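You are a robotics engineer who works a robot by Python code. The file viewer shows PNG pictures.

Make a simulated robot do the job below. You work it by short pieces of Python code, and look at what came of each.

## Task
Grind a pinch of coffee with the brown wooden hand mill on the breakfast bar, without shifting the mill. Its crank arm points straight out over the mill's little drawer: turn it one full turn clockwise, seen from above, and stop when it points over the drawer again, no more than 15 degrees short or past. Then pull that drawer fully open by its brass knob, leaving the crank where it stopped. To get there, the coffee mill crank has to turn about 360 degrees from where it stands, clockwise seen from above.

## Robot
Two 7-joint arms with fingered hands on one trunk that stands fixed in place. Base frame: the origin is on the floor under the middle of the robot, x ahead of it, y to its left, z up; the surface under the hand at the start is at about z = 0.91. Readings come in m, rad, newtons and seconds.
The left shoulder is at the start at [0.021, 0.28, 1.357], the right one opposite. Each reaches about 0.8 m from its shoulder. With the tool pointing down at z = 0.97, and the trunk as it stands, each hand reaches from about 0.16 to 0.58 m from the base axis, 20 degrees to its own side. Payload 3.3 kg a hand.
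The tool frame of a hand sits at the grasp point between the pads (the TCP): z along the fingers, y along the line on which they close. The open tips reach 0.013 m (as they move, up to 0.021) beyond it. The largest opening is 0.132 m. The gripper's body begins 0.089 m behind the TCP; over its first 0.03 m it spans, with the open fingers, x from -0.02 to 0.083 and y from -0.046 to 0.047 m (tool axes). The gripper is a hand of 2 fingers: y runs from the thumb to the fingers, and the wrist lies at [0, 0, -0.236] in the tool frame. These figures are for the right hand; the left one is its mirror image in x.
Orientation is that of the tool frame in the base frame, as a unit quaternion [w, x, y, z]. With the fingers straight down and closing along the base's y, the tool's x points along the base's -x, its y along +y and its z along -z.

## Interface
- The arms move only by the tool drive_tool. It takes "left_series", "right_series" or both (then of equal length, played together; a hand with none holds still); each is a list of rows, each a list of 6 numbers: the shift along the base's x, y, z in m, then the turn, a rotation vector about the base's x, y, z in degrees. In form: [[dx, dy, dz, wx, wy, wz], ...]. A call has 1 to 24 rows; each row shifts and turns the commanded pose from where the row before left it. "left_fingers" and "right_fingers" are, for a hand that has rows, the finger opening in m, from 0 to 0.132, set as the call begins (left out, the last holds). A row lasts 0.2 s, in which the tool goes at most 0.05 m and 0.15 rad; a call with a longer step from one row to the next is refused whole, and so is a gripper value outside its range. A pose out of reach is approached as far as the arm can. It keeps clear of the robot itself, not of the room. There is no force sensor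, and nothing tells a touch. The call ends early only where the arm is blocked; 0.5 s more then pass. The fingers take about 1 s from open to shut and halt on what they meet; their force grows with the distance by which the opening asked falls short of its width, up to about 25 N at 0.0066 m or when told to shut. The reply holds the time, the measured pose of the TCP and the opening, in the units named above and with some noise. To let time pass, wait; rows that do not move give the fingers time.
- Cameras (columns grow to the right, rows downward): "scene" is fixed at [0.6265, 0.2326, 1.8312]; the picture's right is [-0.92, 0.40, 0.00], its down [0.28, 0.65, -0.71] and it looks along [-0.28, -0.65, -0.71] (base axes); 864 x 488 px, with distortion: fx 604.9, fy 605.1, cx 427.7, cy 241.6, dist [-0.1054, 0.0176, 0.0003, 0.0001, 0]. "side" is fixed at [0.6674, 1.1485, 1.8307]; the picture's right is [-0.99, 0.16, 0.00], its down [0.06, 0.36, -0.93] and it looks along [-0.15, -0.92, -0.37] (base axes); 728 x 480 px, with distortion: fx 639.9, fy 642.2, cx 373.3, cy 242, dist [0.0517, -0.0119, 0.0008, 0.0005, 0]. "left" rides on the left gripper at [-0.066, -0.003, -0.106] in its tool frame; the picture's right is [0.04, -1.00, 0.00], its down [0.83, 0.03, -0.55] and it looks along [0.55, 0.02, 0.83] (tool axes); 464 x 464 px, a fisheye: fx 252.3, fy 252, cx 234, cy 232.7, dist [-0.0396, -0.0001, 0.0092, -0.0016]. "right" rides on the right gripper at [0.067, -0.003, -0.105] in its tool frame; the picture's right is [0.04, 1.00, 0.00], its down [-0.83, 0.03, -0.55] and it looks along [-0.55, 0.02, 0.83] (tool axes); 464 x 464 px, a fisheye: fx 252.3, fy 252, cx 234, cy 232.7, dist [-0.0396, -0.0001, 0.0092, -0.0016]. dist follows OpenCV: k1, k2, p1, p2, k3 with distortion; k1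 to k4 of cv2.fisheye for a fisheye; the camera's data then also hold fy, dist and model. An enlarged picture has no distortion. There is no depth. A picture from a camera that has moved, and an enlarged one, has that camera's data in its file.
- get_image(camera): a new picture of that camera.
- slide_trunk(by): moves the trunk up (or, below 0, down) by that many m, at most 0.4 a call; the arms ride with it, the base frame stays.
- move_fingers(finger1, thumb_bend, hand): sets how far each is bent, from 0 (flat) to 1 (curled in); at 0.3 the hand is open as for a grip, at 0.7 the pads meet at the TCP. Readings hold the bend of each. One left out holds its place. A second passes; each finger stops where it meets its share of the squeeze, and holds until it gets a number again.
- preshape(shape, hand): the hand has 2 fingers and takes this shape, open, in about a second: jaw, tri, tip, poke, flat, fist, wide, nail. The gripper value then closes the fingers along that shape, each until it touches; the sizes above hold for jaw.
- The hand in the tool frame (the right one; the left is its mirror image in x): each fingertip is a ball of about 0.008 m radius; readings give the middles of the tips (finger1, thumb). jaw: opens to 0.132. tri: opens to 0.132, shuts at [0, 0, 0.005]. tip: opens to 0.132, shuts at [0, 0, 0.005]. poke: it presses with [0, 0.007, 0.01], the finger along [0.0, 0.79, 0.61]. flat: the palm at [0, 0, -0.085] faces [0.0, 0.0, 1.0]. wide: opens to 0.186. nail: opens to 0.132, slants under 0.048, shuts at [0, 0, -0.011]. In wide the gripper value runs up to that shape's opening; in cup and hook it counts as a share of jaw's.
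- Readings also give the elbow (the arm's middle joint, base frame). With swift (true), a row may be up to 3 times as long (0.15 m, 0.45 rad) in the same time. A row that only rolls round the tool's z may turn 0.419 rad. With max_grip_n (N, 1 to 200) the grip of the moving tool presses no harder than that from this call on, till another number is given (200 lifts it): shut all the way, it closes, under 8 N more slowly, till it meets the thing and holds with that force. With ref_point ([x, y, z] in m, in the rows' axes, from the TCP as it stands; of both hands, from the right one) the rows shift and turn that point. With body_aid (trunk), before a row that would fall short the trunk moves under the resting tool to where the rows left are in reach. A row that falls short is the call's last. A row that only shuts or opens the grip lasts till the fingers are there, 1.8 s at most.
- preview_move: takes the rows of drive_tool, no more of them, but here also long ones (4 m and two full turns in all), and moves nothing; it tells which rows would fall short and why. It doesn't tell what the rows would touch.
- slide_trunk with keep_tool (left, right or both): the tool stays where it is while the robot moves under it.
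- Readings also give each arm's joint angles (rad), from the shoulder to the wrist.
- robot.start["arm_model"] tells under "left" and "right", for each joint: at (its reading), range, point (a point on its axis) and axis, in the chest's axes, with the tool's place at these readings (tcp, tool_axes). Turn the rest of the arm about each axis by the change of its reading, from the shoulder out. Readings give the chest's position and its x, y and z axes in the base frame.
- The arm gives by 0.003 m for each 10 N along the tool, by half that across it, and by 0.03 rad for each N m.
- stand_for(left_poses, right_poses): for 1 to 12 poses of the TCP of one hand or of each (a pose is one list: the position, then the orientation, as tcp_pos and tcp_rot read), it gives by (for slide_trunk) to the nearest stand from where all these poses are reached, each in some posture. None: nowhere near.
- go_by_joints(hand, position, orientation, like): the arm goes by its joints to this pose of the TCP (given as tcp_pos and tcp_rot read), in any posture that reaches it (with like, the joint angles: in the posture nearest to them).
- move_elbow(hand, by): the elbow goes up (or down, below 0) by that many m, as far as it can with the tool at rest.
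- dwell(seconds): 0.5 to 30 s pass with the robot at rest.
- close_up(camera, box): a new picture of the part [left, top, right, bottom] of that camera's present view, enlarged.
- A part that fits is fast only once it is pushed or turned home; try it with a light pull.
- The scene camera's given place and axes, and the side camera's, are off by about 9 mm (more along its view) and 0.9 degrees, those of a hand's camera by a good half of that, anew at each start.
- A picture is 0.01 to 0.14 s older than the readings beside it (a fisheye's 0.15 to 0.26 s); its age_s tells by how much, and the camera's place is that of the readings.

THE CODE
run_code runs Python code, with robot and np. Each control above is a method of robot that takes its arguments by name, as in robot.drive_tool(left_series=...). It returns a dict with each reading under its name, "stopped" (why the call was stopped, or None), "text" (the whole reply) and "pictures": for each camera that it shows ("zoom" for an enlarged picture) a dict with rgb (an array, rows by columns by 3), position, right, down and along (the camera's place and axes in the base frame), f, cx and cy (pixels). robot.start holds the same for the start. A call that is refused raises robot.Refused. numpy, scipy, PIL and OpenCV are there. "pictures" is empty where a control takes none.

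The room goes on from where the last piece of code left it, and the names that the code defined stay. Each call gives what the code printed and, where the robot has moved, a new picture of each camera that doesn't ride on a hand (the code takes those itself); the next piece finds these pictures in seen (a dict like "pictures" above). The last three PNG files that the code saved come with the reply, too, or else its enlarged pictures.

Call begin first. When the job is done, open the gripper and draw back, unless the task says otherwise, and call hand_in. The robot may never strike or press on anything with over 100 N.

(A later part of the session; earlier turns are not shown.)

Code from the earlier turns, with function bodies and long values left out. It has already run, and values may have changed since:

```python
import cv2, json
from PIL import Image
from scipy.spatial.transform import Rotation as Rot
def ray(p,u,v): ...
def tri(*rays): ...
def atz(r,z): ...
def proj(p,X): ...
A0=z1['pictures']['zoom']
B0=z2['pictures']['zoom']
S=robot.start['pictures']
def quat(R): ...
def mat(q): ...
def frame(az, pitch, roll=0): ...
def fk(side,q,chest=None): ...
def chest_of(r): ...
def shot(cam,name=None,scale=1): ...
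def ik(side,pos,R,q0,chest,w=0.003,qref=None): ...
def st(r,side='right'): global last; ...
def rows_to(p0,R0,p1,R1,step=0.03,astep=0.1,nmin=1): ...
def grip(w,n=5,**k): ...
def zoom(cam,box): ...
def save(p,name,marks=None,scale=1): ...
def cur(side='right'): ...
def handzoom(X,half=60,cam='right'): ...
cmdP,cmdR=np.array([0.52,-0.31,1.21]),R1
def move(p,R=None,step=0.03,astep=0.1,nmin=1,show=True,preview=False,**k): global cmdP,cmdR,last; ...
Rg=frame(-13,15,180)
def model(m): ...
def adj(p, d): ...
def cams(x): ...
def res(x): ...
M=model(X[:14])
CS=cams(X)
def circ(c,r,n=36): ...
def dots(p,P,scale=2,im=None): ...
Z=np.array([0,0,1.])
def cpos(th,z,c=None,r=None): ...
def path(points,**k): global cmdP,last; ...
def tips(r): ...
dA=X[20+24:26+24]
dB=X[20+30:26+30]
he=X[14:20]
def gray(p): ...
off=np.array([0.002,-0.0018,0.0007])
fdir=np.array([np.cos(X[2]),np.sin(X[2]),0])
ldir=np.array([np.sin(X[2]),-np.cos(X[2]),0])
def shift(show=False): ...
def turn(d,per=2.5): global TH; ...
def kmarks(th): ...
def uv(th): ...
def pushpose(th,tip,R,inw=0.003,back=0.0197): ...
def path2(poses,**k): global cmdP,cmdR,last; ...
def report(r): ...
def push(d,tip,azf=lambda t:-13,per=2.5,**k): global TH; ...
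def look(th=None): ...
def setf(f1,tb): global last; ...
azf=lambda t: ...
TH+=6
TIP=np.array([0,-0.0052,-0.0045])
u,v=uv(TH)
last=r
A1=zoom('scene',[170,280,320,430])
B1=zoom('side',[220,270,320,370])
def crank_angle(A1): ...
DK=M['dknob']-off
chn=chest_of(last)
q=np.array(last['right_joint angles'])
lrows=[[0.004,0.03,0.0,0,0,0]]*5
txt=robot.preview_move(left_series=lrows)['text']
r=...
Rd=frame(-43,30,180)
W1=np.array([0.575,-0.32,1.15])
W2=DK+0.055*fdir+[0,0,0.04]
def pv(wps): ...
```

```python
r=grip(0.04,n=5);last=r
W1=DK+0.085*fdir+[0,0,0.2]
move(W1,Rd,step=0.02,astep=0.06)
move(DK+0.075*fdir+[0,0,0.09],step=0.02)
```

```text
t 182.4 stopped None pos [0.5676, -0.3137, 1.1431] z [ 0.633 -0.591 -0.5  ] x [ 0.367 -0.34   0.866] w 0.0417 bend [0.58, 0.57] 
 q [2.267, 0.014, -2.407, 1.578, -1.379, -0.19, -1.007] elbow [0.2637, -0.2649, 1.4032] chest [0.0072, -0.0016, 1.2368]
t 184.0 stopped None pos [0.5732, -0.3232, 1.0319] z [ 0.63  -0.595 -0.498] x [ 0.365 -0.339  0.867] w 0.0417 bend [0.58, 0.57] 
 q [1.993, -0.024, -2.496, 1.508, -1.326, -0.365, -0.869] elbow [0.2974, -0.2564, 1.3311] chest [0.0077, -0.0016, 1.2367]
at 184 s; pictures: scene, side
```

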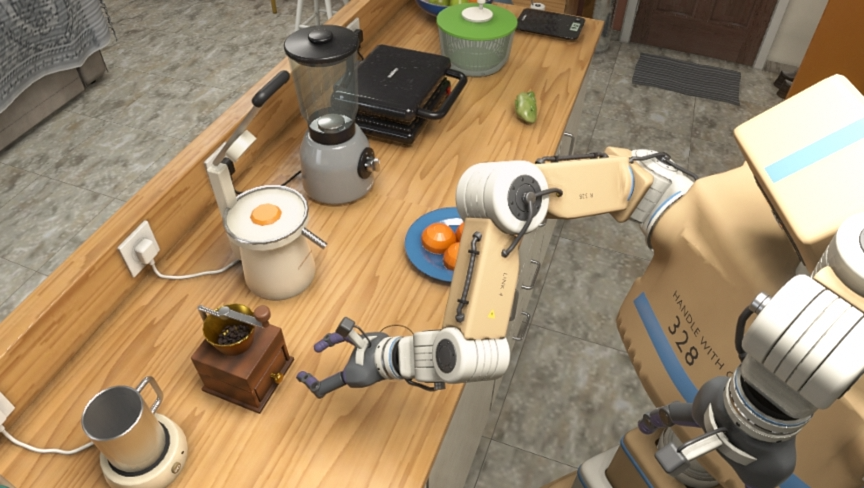

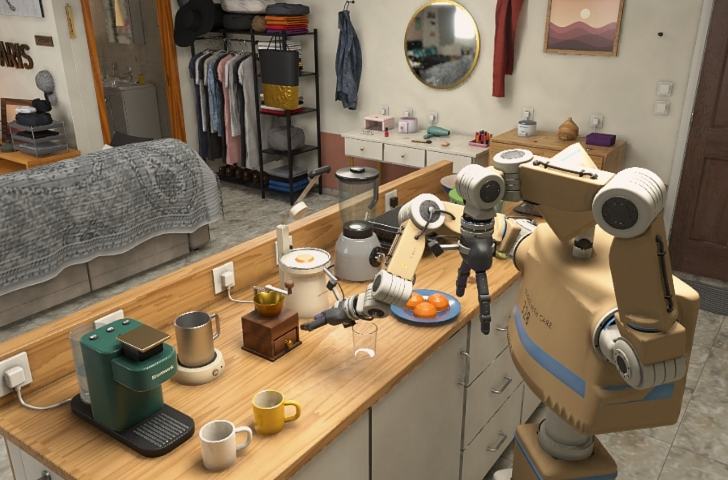

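```python
move(DK+0.05*fdir+[0,0,0.035],step=0.015,show=False)
move(DK+0.028*fdir+[0,0,0.003],step=0.01)
r=robot.dwell(seconds=0.7);last=r;print(cmdP,r['right_tcp_pos'],r['right_fingertips'])
def look2(mk=None):
    sol,a,b=shift()
    a6=zoom('scene',[220,325,380,415]);b6=zoom('side',[250,300,370,379]);h=zoom('right',[125,120,365,360])
    mk=np.vstack([tips(last)+off,M['dknob']]) if mk is None else mk
    i1=save(adj(a6,dA),None,mk);i2=save(adj(b6,dB),None,mk);i3=save(adj(h,he),None,mk,2)
    W=864;i2=cv2.resize(i2,(int(i2.shape[1]*442/i2.shape[0]),442));i2=np.pad(i2,((0,0),(0,W-i2.shape[1]),(0,0)))
    L=np.vstack([i1,i2]);L=cv2.resize(L,(W,i3.shape[0]))
    Image.fromarray(np.hstack([L,i3])).save('look.png');return a6,b6,h
D0=look2()
```

```text
t 186.5 stopped None pos [0.606, -0.3553, 0.9466] z [ 0.632 -0.591 -0.501] x [ 0.368 -0.34   0.865] w 0.0417 bend [0.58, 0.57] 
 q [1.684, 0.079, -2.423, 1.166, -1.199, -0.585, -1.141] elbow [0.3198, -0.2857, 1.2436] chest [0.008, -0.0021, 1.2373]
[ 0.6077 -0.3549  0.9471] [0.6059, -0.3551, 0.9469] [[-0.0002, 0.0281, 0.005], [-0.0006, -0.0292, 0.0042]]
mill shift mm [-0.  0.] turn deg -0.02 n 9 rms px [0.08]
at 187 s; pictures: scene, side, look.png
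```

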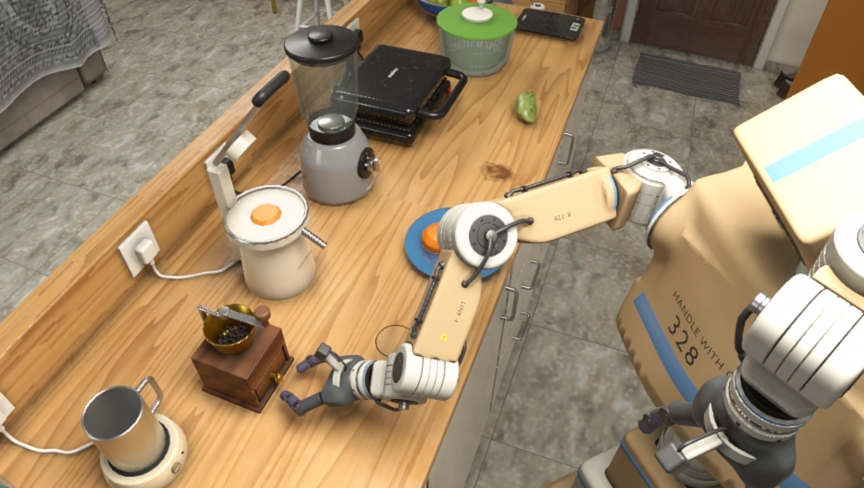

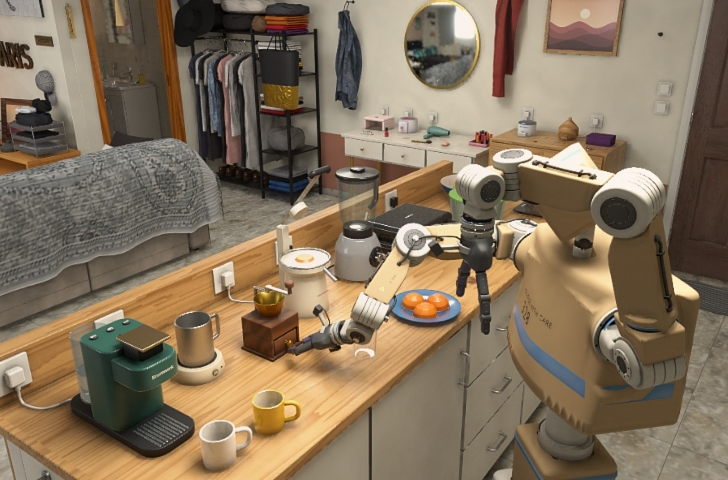

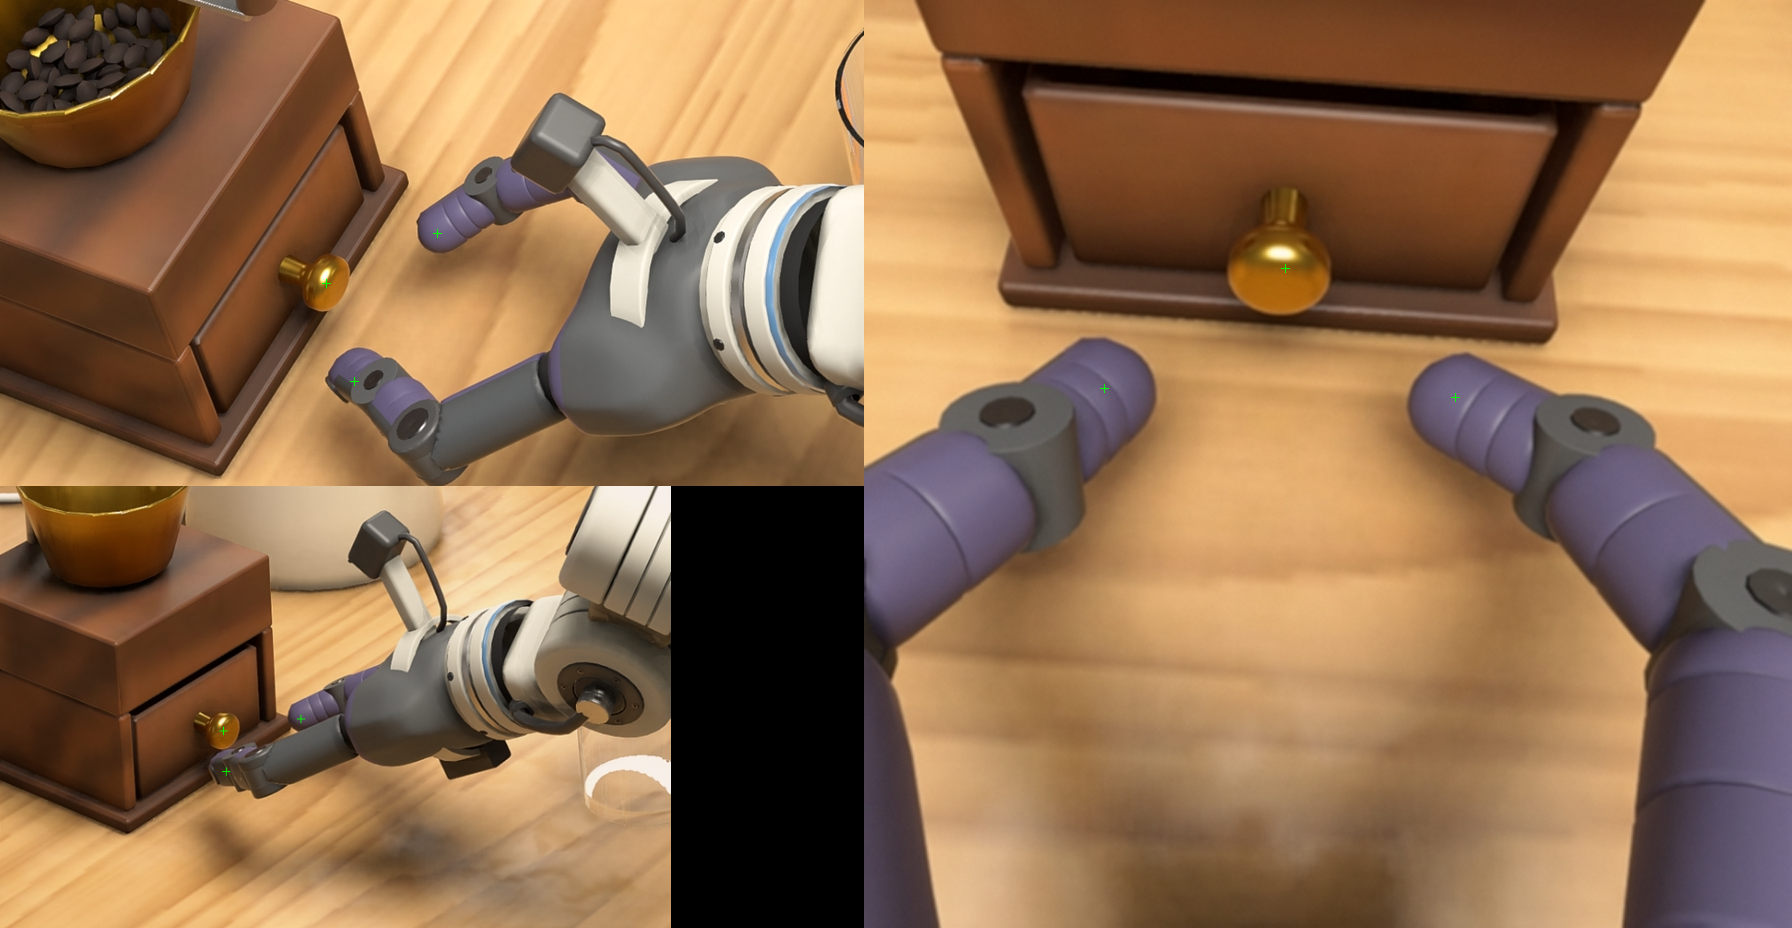

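```python
GD=DK+0.0015*fdir+[0,0,0.002]+0.0007*ldir
move(GD,step=0.006,right_fingers=0.032)
r=robot.dwell(seconds=0.7);last=r;print(cmdP,r['right_tcp_pos'],r['right_fingertips'])
print('tips mid - knob (f,l,z) mm',[round(1e3*float((tips(r).mean(0)-DK)@e),1) for e in (fdir,ldir,Z)])
D1=look2()
```

```text
t 188.7 stopped None pos [0.6264, -0.3746, 0.9444] z [ 0.632 -0.59  -0.502] x [ 0.37  -0.339  0.865] w 0.032 bend [0.61, 0.6] 
 q [1.627, 0.157, -2.302, 1.047, -1.131, -0.66, -1.36] elbow [0.3172, -0.306, 1.2302] chest [0.0079, -0.002, 1.2374]
[ 0.6269 -0.3732  0.9461] [0.6265, -0.3747, 0.9448] [[0.0001, 0.0243, 0.0051], [0.0006, -0.0245, 0.0048]]
tips mid - knob (f,l,z) mm [-3.8, -0.4, -1.5]
mill shift mm [-0.  0.] turn deg -0.04 n 8 rms px [0.08]
at 189 s; pictures: scene, side, look.png
```

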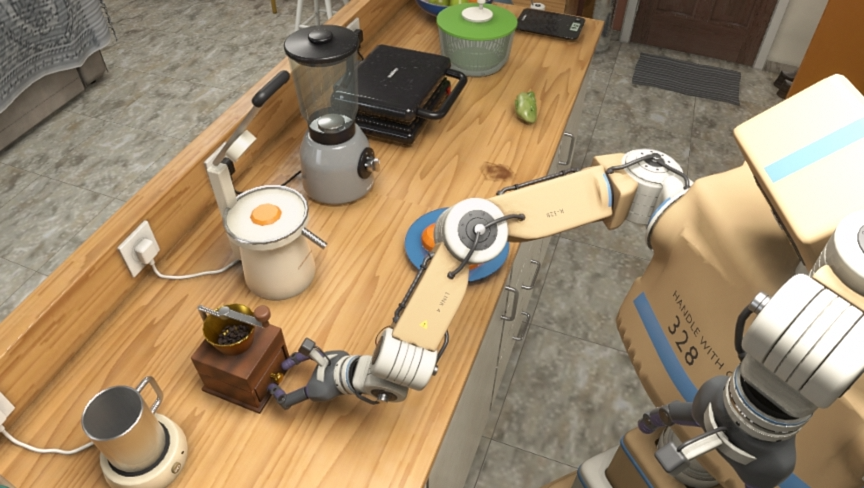

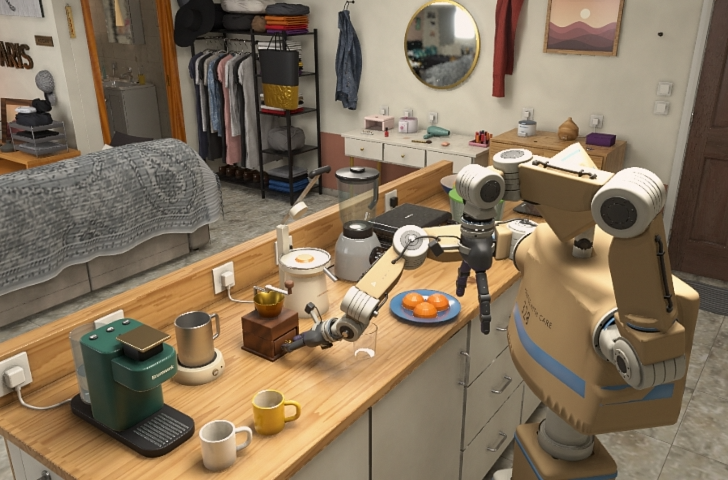

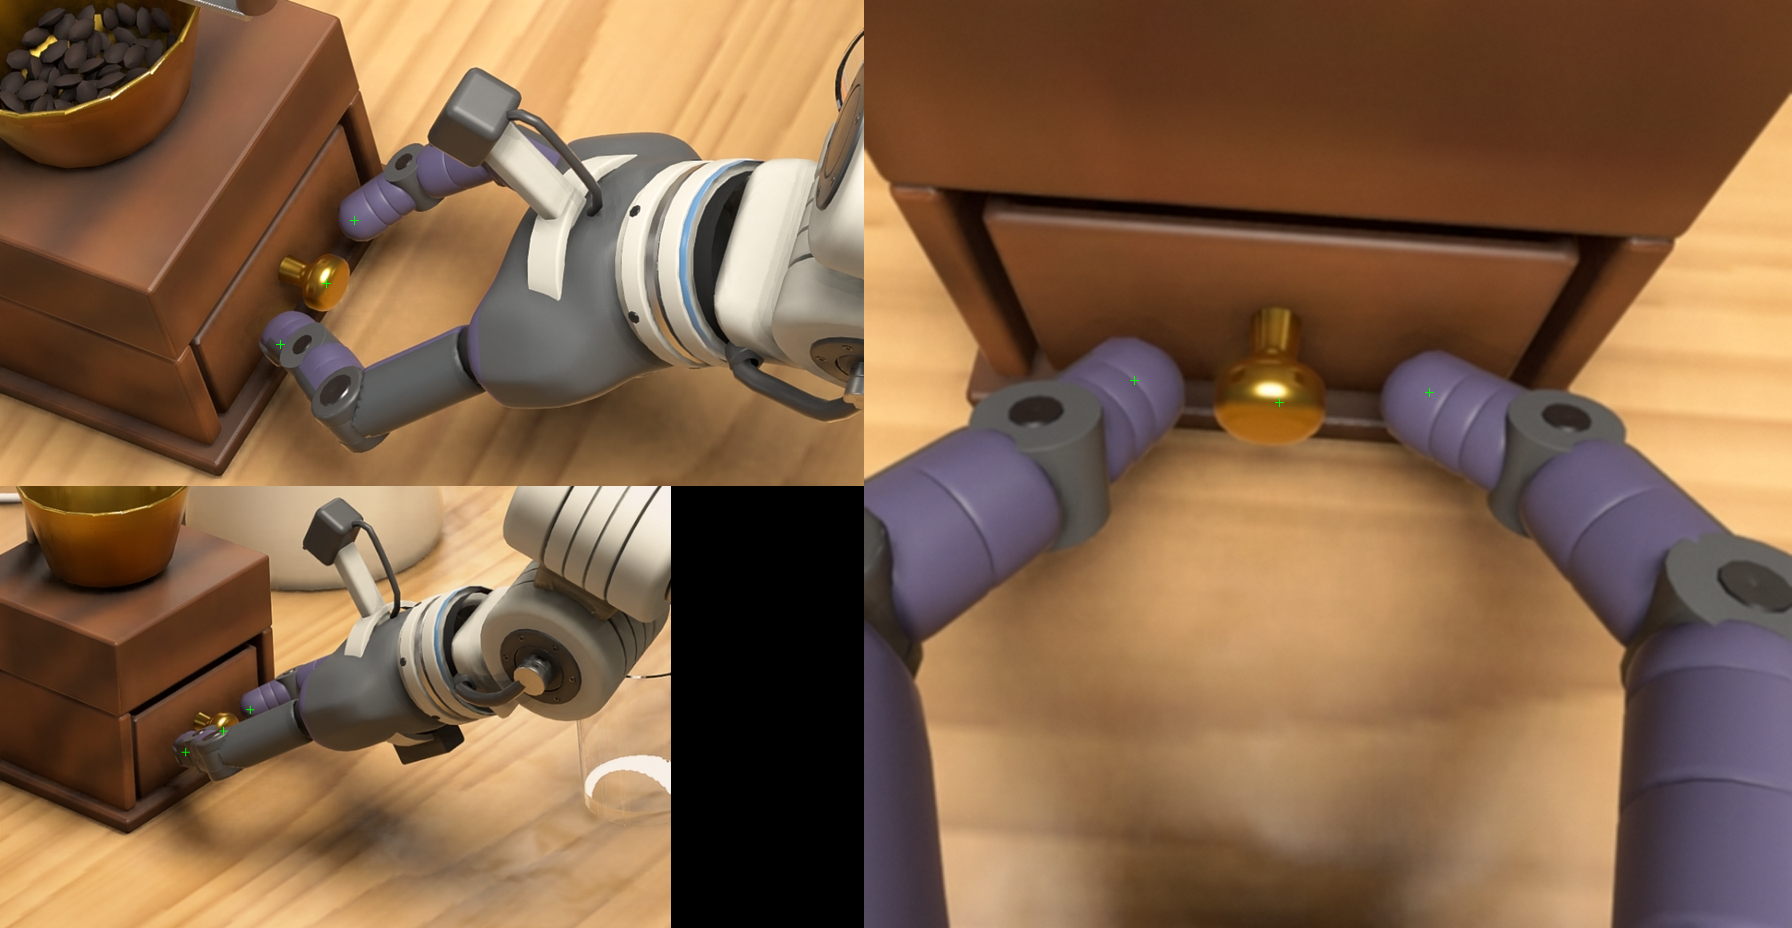

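```python
GD=GD+0.0017*ldir+[0,0,0.0012]
move(GD,nmin=2,show=False)
r=robot.dwell(seconds=0.5);last=r
print('tips mid - knob (f,l,z) mm',[round(1e3*float((tips(r).mean(0)-DK)@e),1) for e in (fdir,ldir,Z)])
r=grip(0.0,n=1,max_grip_n=5);r=robot.dwell(seconds=1.5);st(r);print(r['right_fingertips'])
D2=look2()
```

```text
tips mid - knob (f,l,z) mm [-2.5, 0.9, -0.3]
t 193.4 stopped None pos [0.6266, -0.3728, 0.946] z [ 0.632 -0.593 -0.499] x [ 0.367 -0.339  0.866] w 0.0145 bend [0.66, 0.65] 
 q [1.606, 0.183, -2.22, 1.04, -1.148, -0.714, -1.414] elbow [0.313, -0.3107, 1.2242] chest [0.008, -0.0021, 1.2369]
[[0.0005, 0.0139, 0.0047], [0.0002, -0.0155, 0.0047]]
mill shift mm [-0.   0.1] turn deg -0.04 n 8 rms px [0.08]
at 193 s; pictures: scene, side, look.png
```

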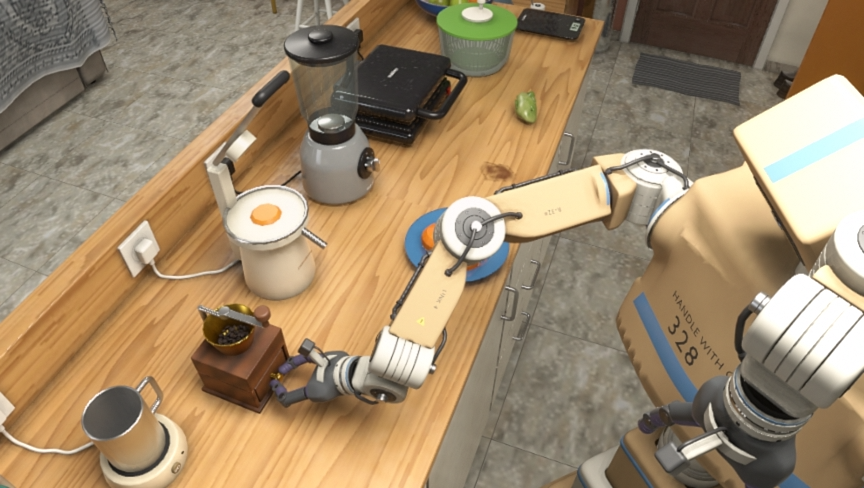

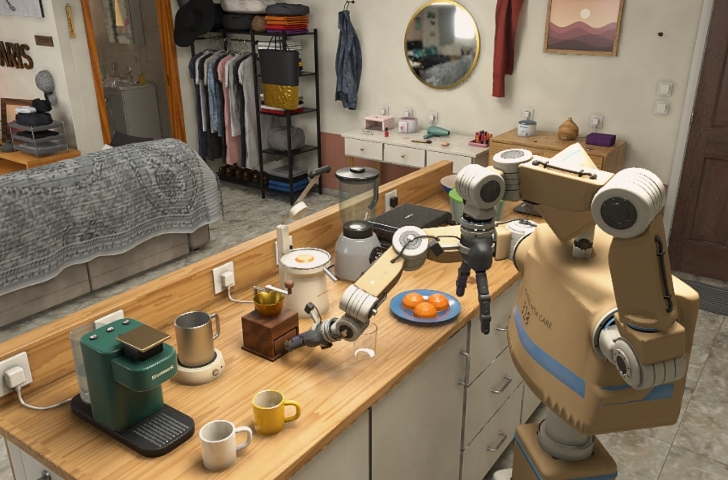

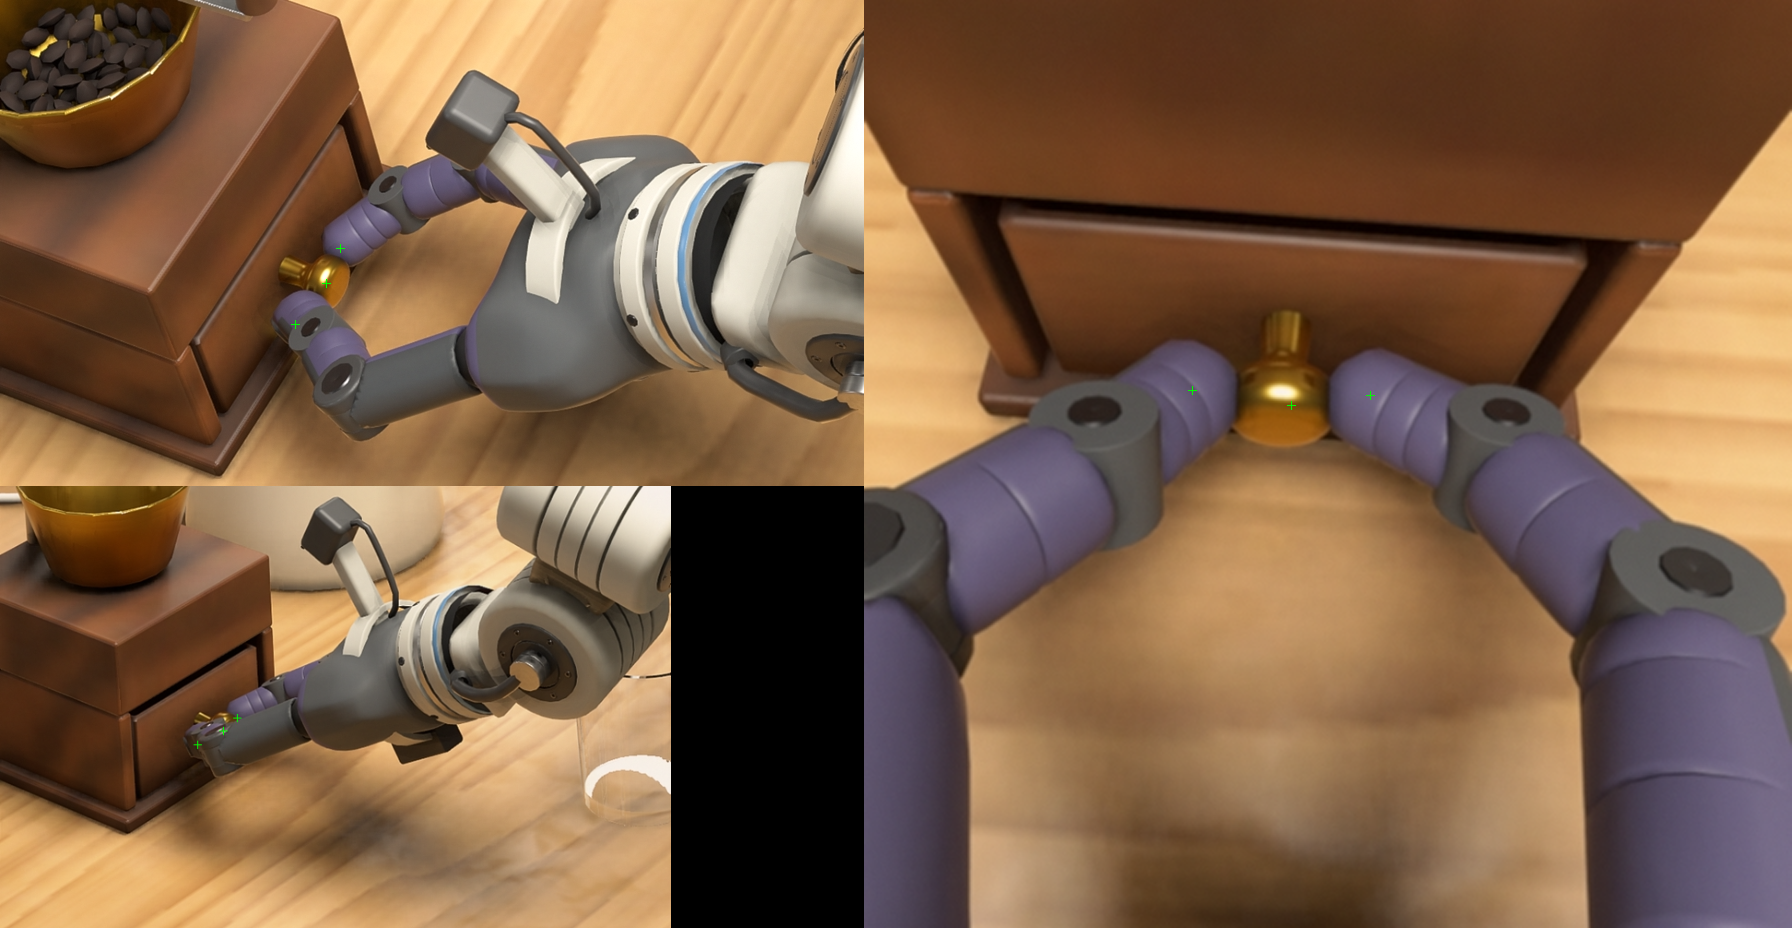

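```python
BOXD=[220,325,380,415]
refD=D2[0];camD=adj(refD,dA)
def drawer(a=None):
    a=zoom('scene',BOXD) if a is None else a
    g0,g1=gray(refD),gray(a);u0,v0=288,268;h=15
    X0=atz(ray(camD,u0,v0),M['dknob'][2])
    c=cv2.matchTemplate(g1,g0[v0-h:v0+h+1,u0-h:u0+h+1],cv2.TM_CCOEFF_NORMED)
    ss=np.arange(-0.005,0.11,0.0002);U=proj(camD,X0+ss[:,None]*fdir)
    best=(-1,0,0)
    for s_,(u,v) in zip(ss,U):
        for dv in range(-4,5):
            val=float(cv2.getRectSubPix(c,(1,1),(float(u-h),float(v-h+dv)))[0,0])
            if val>best[0]: best=(val,s_,dv)
    return best
PULL=0.
P_grip=np.array(last['right_tcp_pos'])
def pull(d,step=0.003):
    global PULL
    PULL+=d;r=move(GD+PULL*fdir,step=step,show=False)
    e=np.array(r['right_tcp_pos'])-P_grip;m,s_,dv=drawer()
    print('cmd %.1f hand f/l/z'%(PULL*1e3),[round(1e3*float(e@x),1) for x in(fdir,ldir,Z)],'drawer %.1f (match %.2f dv %d)'%(s_*1e3,m,dv),'w',r['right_gripper_width'])
    sol,_,_=shift();return s_,sol
pull(0.01);pull(0.01);pull(0.01)
D3=look2(np.array([M['dknob']+PULL*fdir]))
```

```text
cmd 10.0 hand f/l/z [8.8, 1.5, 0.3] drawer 8.4 (match 0.97 dv 0) w 0.0139
mill shift mm [-0.  0.] turn deg -0.04 n 8 rms px [0.08]
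cmd 20.0 hand f/l/z [18.3, 0.9, -1.3] drawer 19.0 (match 0.96 dv 0) w 0.0139
mill shift mm [-0.  0.] turn deg -0.02 n 9 rms px [0.1]
cmd 30.0 hand f/l/z [31.3, 0.4, 0.0] drawer 29.8 (match 0.96 dv 0) w 0.0138
mill shift mm [-0.  0.] turn deg -0.04 n 8 rms px [0.08]
mill shift mm [-0.  0.] turn deg -0.04 n 8 rms px [0.08]
at 197 s; pictures: scene, side, look.png
```

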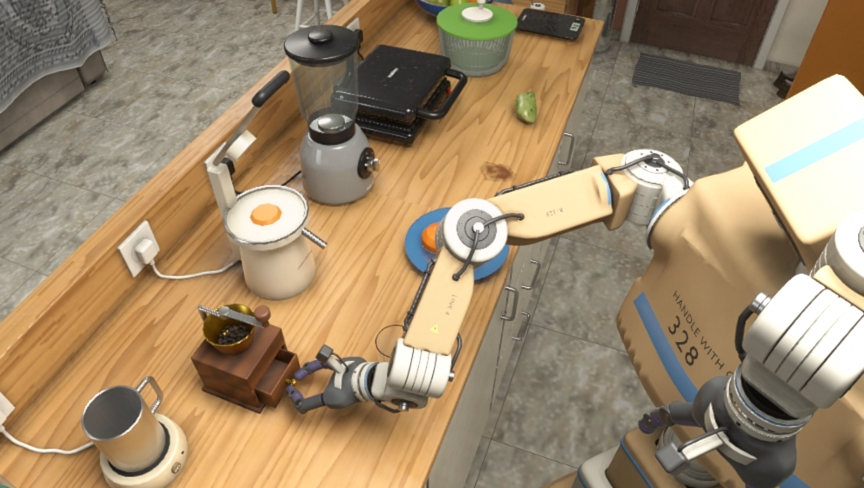

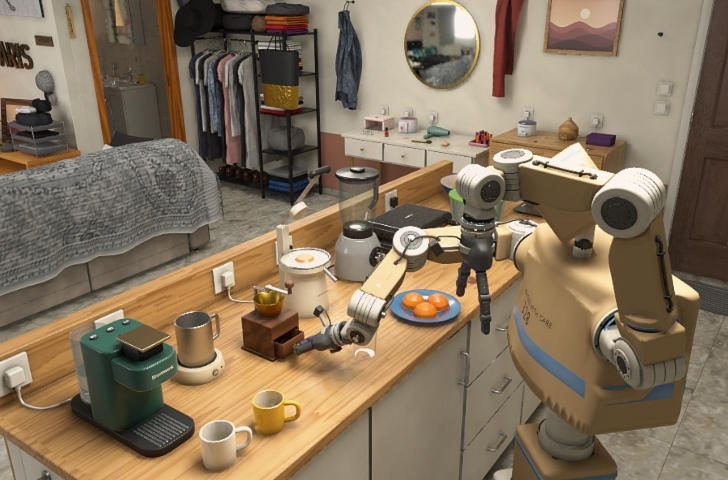

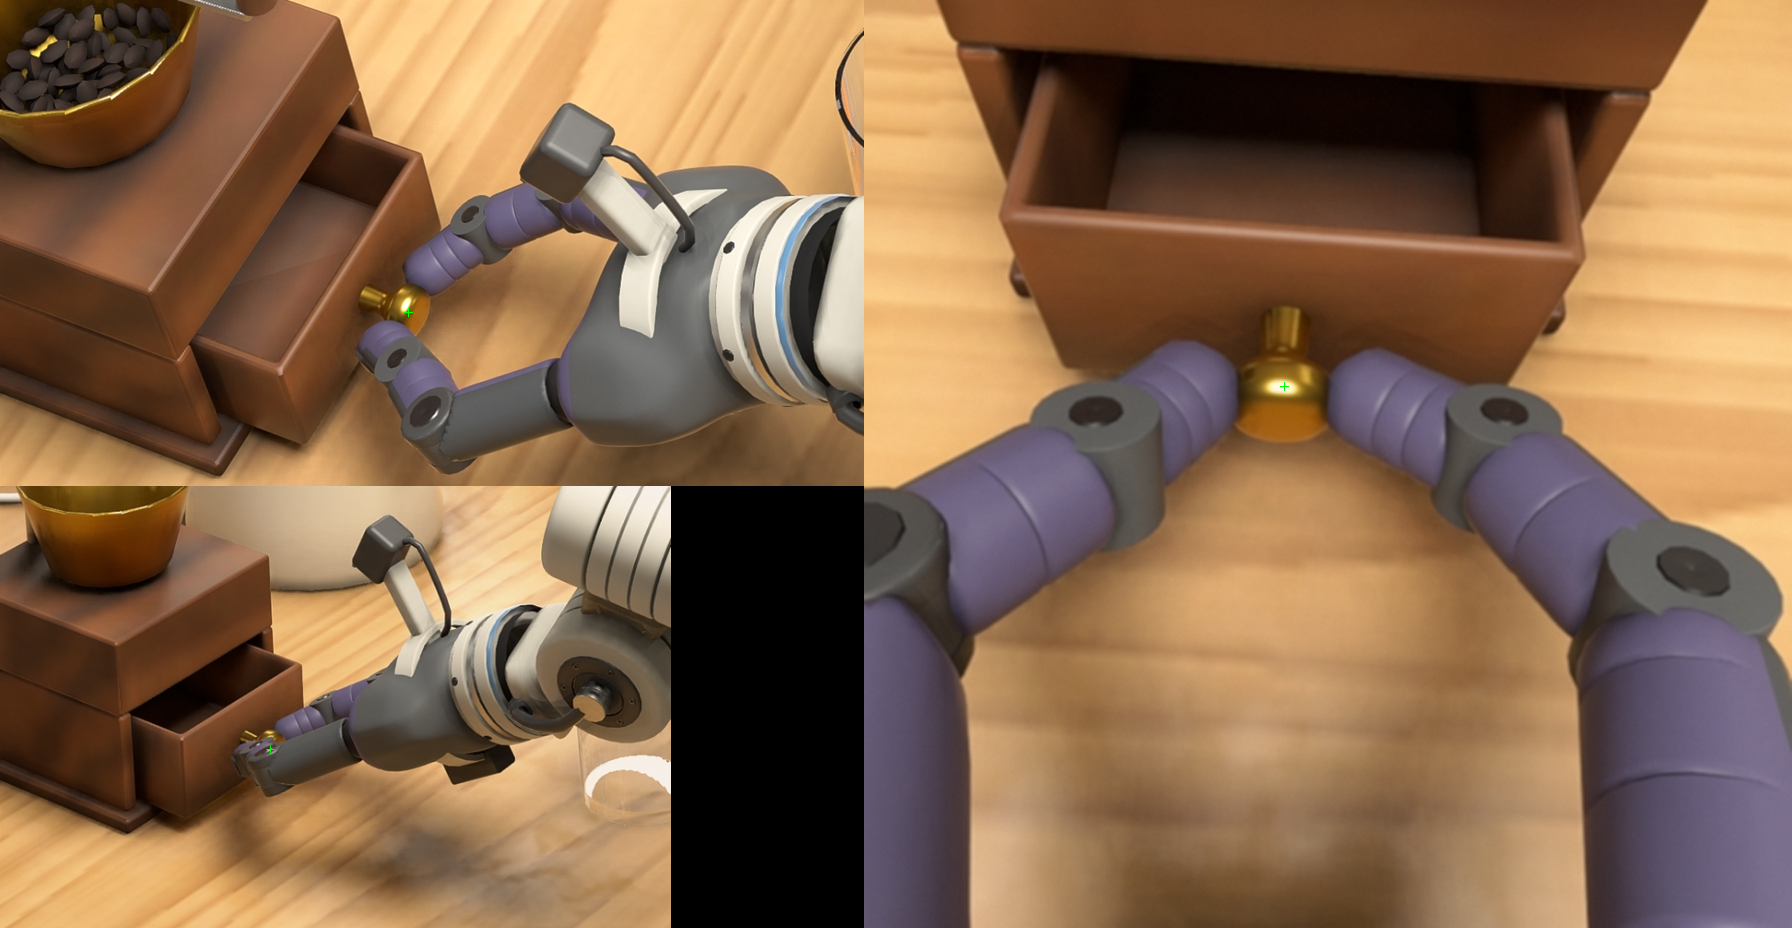

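```python
prev=0.0298
while PULL<0.0595:
    s_,sol=pull(0.003,step=0.0016)
    if np.linalg.norm(sol[:2])>0.0004 or PULL-s_>0.003: print('halt');break
D4=look2(np.array([M['dknob']+PULL*fdir]))
```

```text
cmd 33.0 hand f/l/z [32.7, 1.0, 0.8] drawer 32.8 (match 0.95 dv 0) w 0.0141
mill shift mm [-0.  0.] turn deg -0.04 n 8 rms px [0.08]
cmd 36.0 hand f/l/z [35.9, 0.5, 0.1] drawer 35.0 (match 0.95 dv 0) w 0.0141
mill shift mm [-0.  0.] turn deg -0.04 n 8 rms px [0.08]
cmd 39.0 hand f/l/z [39.9, -0.1, 0.3] drawer 39.0 (match 0.94 dv 0) w 0.014
mill shift mm [-0.  0.] turn deg -0.04 n 8 rms px [0.08]
cmd 42.0 hand f/l/z [42.2, -0.7, 0.7] drawer 41.0 (match 0.94 dv 0) w 0.0125
mill shift mm [-0.  0.] turn deg -0.04 n 8 rms px [0.07]
cmd 45.0 hand f/l/z [45.5, 0.9, -0.7] drawer 43.6 (match 0.93 dv 0) w 0.0125
mill shift mm [-0.  0.] turn deg -0.04 n 8 rms px [0.07]
cmd 48.0 hand f/l/z [48.6, 0.6, -0.1] drawer 47.2 (match 0.94 dv 1) w 0.0124
mill shift mm [-0.  0.] turn deg -0.04 n 8 rms px [0.07]
cmd 51.0 hand f/l/z [51.2, 1.1, -0.5] drawer 49.4 (match 0.93 dv 1) w 0.0124
mill shift mm [-0.   0.1] turn deg -0.04 n 8 rms px [0.08]
cmd 54.0 hand f/l/z [54.1, 0.4, -0.1] drawer 52.4 (match 0.93 dv 1) w 0.0124
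mill shift mm [-0.  0.] turn deg -0.04 n 8 rms px [0.07]
cmd 57.0 hand f/l/z [59.0, -0.6, 0.3] drawer 56.6 (match 0.92 dv 1) w 0.0123
mill shift mm [-0.  0.] turn deg -0.04 n 8 rms px [0.07]
cmd 60.0 hand f/l/z [60.5, -0.0, -0.5] drawer 58.8 (match 0.92 dv 1) w 0.0122
mill shift mm [-0.   0.1] turn deg -0.04 n 8 rms px [0.07]
mill shift mm [-0.   0.1] turn deg -0.04 n 8 rms px [0.07]
at 204 s; pictures: scene, side, look.png
```

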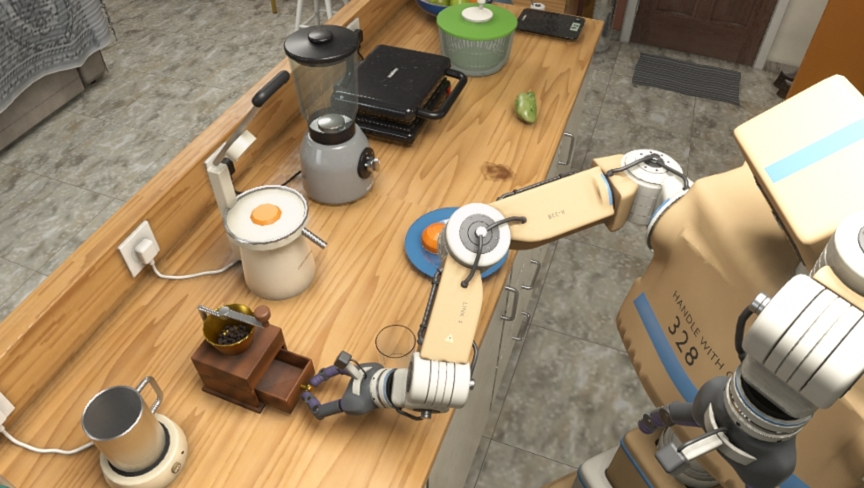

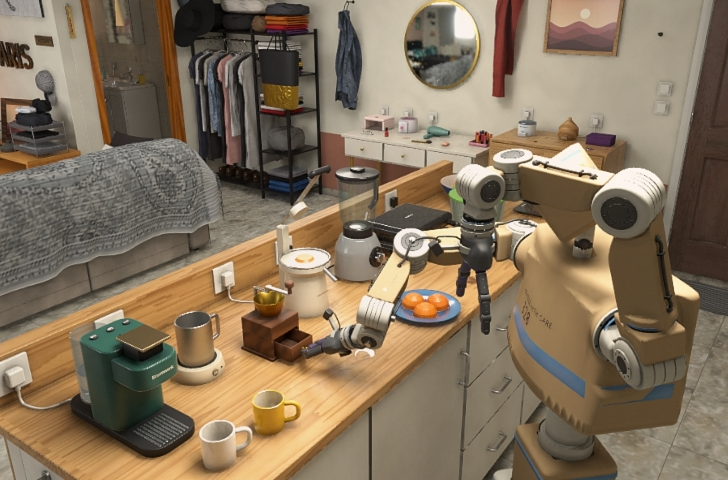

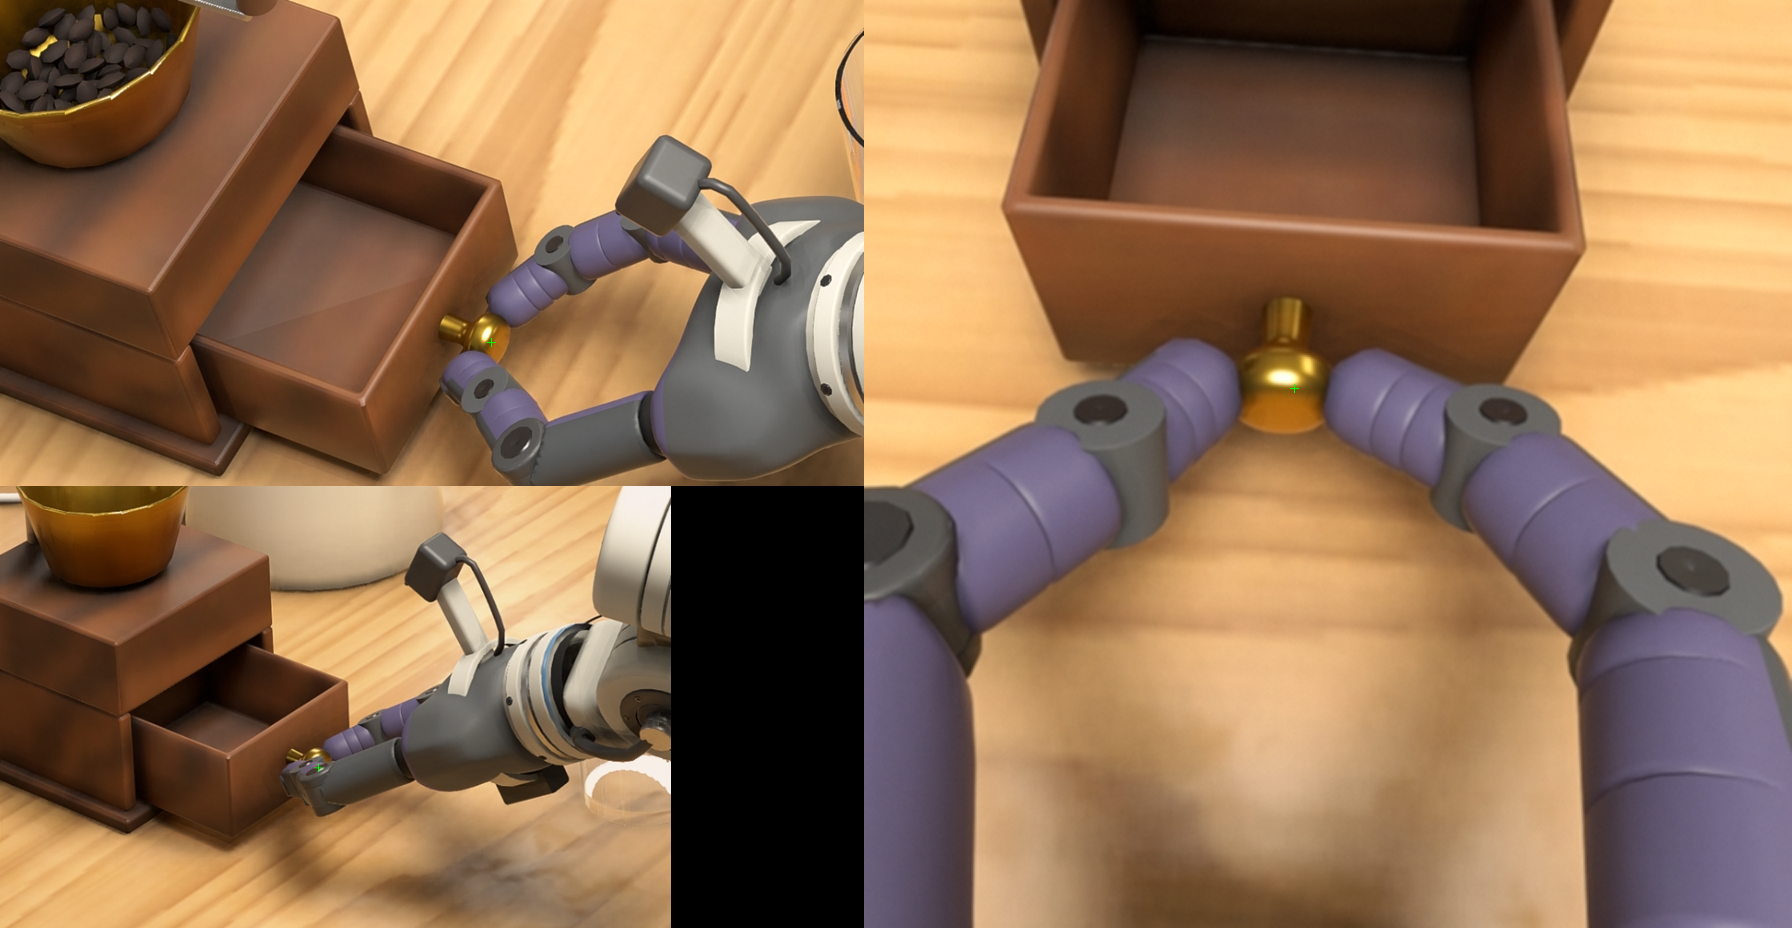

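```python
hc=adj(D4[2],he)
for uvp in((281,37),(606,58)):
    p=atz(ray(hc,(uvp[0]+.5)/2-.5,(uvp[1]+.5)/2-.5),0.925);print('back wall, along from mill centre',(p-M['hub'])@fdir,'lat',(p-M['hub'])@ldir)
r=grip(0.028,n=4)
GD=GD-0.0022*fdir+[0,0,0.0008]
move(GD+PULL*fdir,nmin=2,show=False);r=robot.dwell(seconds=0.5);last=r
print('tips mid - knob (f,l,z) mm',[round(1e3*float((tips(r).mean(0)-DK-0.0588*fdir)@e),1) for e in (fdir,ldir,Z)])
r=grip(0.0,n=1,max_grip_n=5);r=robot.dwell(seconds=1.5);last=r;print(r['right_gripper_width'])
m,s0,dv=drawer();lag0=PULL-s0;print(s0,lag0)
while PULL<0.0715:
    s_,sol=pull(0.002,step=0.0011)
    if np.linalg.norm(sol[:2])>0.0004 or PULL-s_-lag0>0.0025: print('halt');break
D5=look2(np.array([M['dknob']+s_*fdir]))
```

```text
back wall, along from mill centre 0.020886507797454452 lat 0.04128483558198043
back wall, along from mill centre 0.019918460307533747 lat -0.03917097568846938
tips mid - knob (f,l,z) mm [-2.2, 1.0, -0.5]
0.0122
0.058599999999999895 0.0014000000000001303
cmd 62.0 hand f/l/z [60.3, 0.7, 0.3] drawer 59.2 (match 0.93 dv 1) w 0.0121
mill shift mm [-0.  0.] turn deg -0.04 n 8 rms px [0.07]
cmd 64.0 hand f/l/z [62.3, 1.1, 1.6] drawer 61.4 (match 0.92 dv 0) w 0.0122
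mill shift mm [-0.   0.1] turn deg -0.04 n 8 rms px [0.07]
cmd 66.0 hand f/l/z [65.3, 0.3, 1.3] drawer 63.6 (match 0.91 dv 1) w 0.0122
mill shift mm [-0.   0.1] turn deg -0.04 n 8 rms px [0.07]
cmd 68.0 hand f/l/z [66.9, 0.0, 0.4] drawer 64.4 (match 0.91 dv 1) w 0.0122
mill shift mm [-0.   0.1] turn deg -0.03 n 8 rms px [0.07]
cmd 70.0 hand f/l/z [67.9, -0.1, 1.0] drawer 67.4 (match 0.91 dv 1) w 0.0122
mill shift mm [-0.  0.] turn deg -0.03 n 8 rms px [0.07]
cmd 72.0 hand f/l/z [70.3, 1.0, 0.7] drawer 69.4 (match 0.91 dv 0) w 0.0122
mill shift mm [-0.   0.1] turn deg -0.03 n 8 rms px [0.07]
mill shift mm [-0.   0.1] turn deg -0.03 n 8 rms px [0.07]
at 214 s; pictures: scene, side, look.png
```

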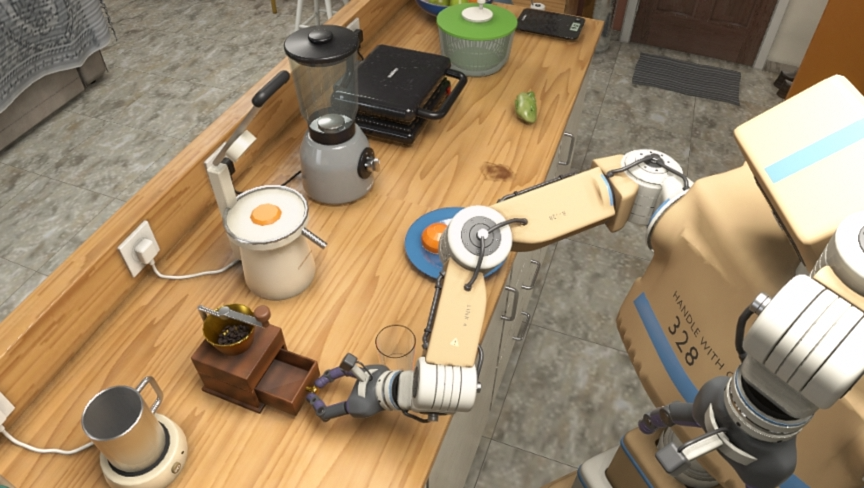

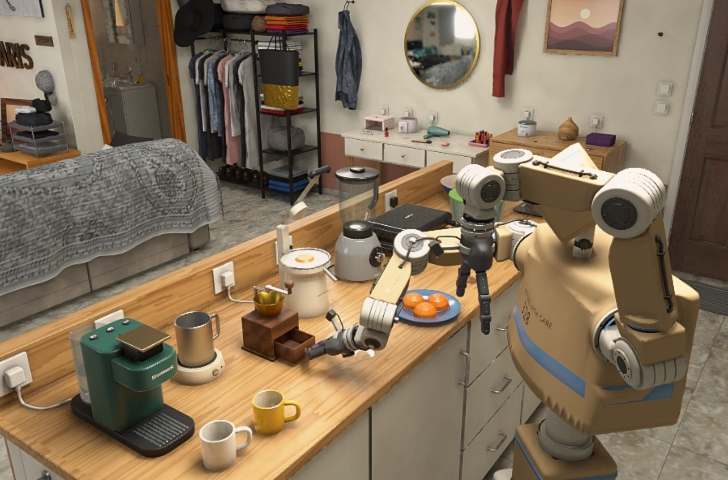

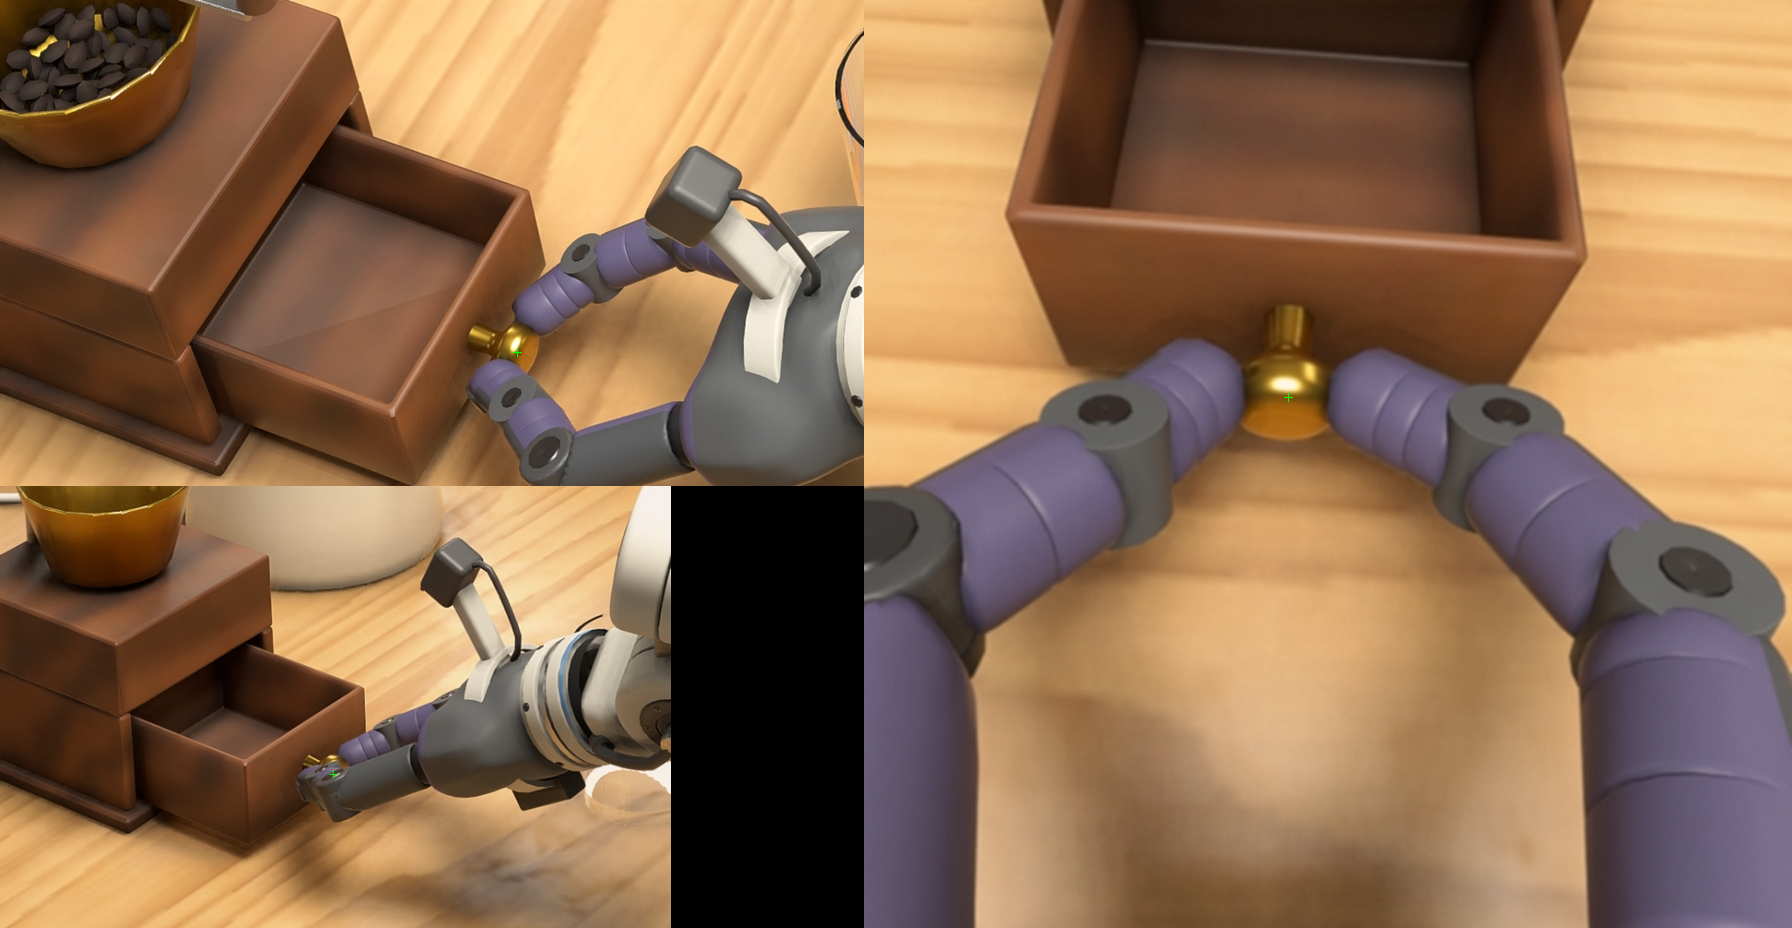

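```python
lag0=PULL-s_
while PULL<0.0805:
    s_,sol=pull(0.0015,step=0.0008)
    if np.linalg.norm(sol[:2])>0.0004 or PULL-s_-lag0>0.0025: print('halt');break
D6=look2(np.array([M['dknob']+s_*fdir]))
```

```text
cmd 73.5 hand f/l/z [71.5, 0.1, 1.2] drawer 70.0 (match 0.90 dv 0) w 0.0119
mill shift mm [-0.   0.1] turn deg -0.03 n 8 rms px [0.07]
cmd 75.0 hand f/l/z [74.4, 0.3, 1.2] drawer 70.0 (match 0.90 dv 0) w 0.0116
mill shift mm [-0.  0.] turn deg -0.02 n 8 rms px [0.08]
cmd 76.5 hand f/l/z [75.3, -0.5, 0.5] drawer 70.0 (match 0.90 dv 0) w 0.0114
mill shift mm [-0.  0.] turn deg -0.02 n 8 rms px [0.08]
halt
mill shift mm [-0.1  0. ] turn deg -0.02 n 8 rms px [0.08]
at 216 s; pictures: scene, side, look.png
```

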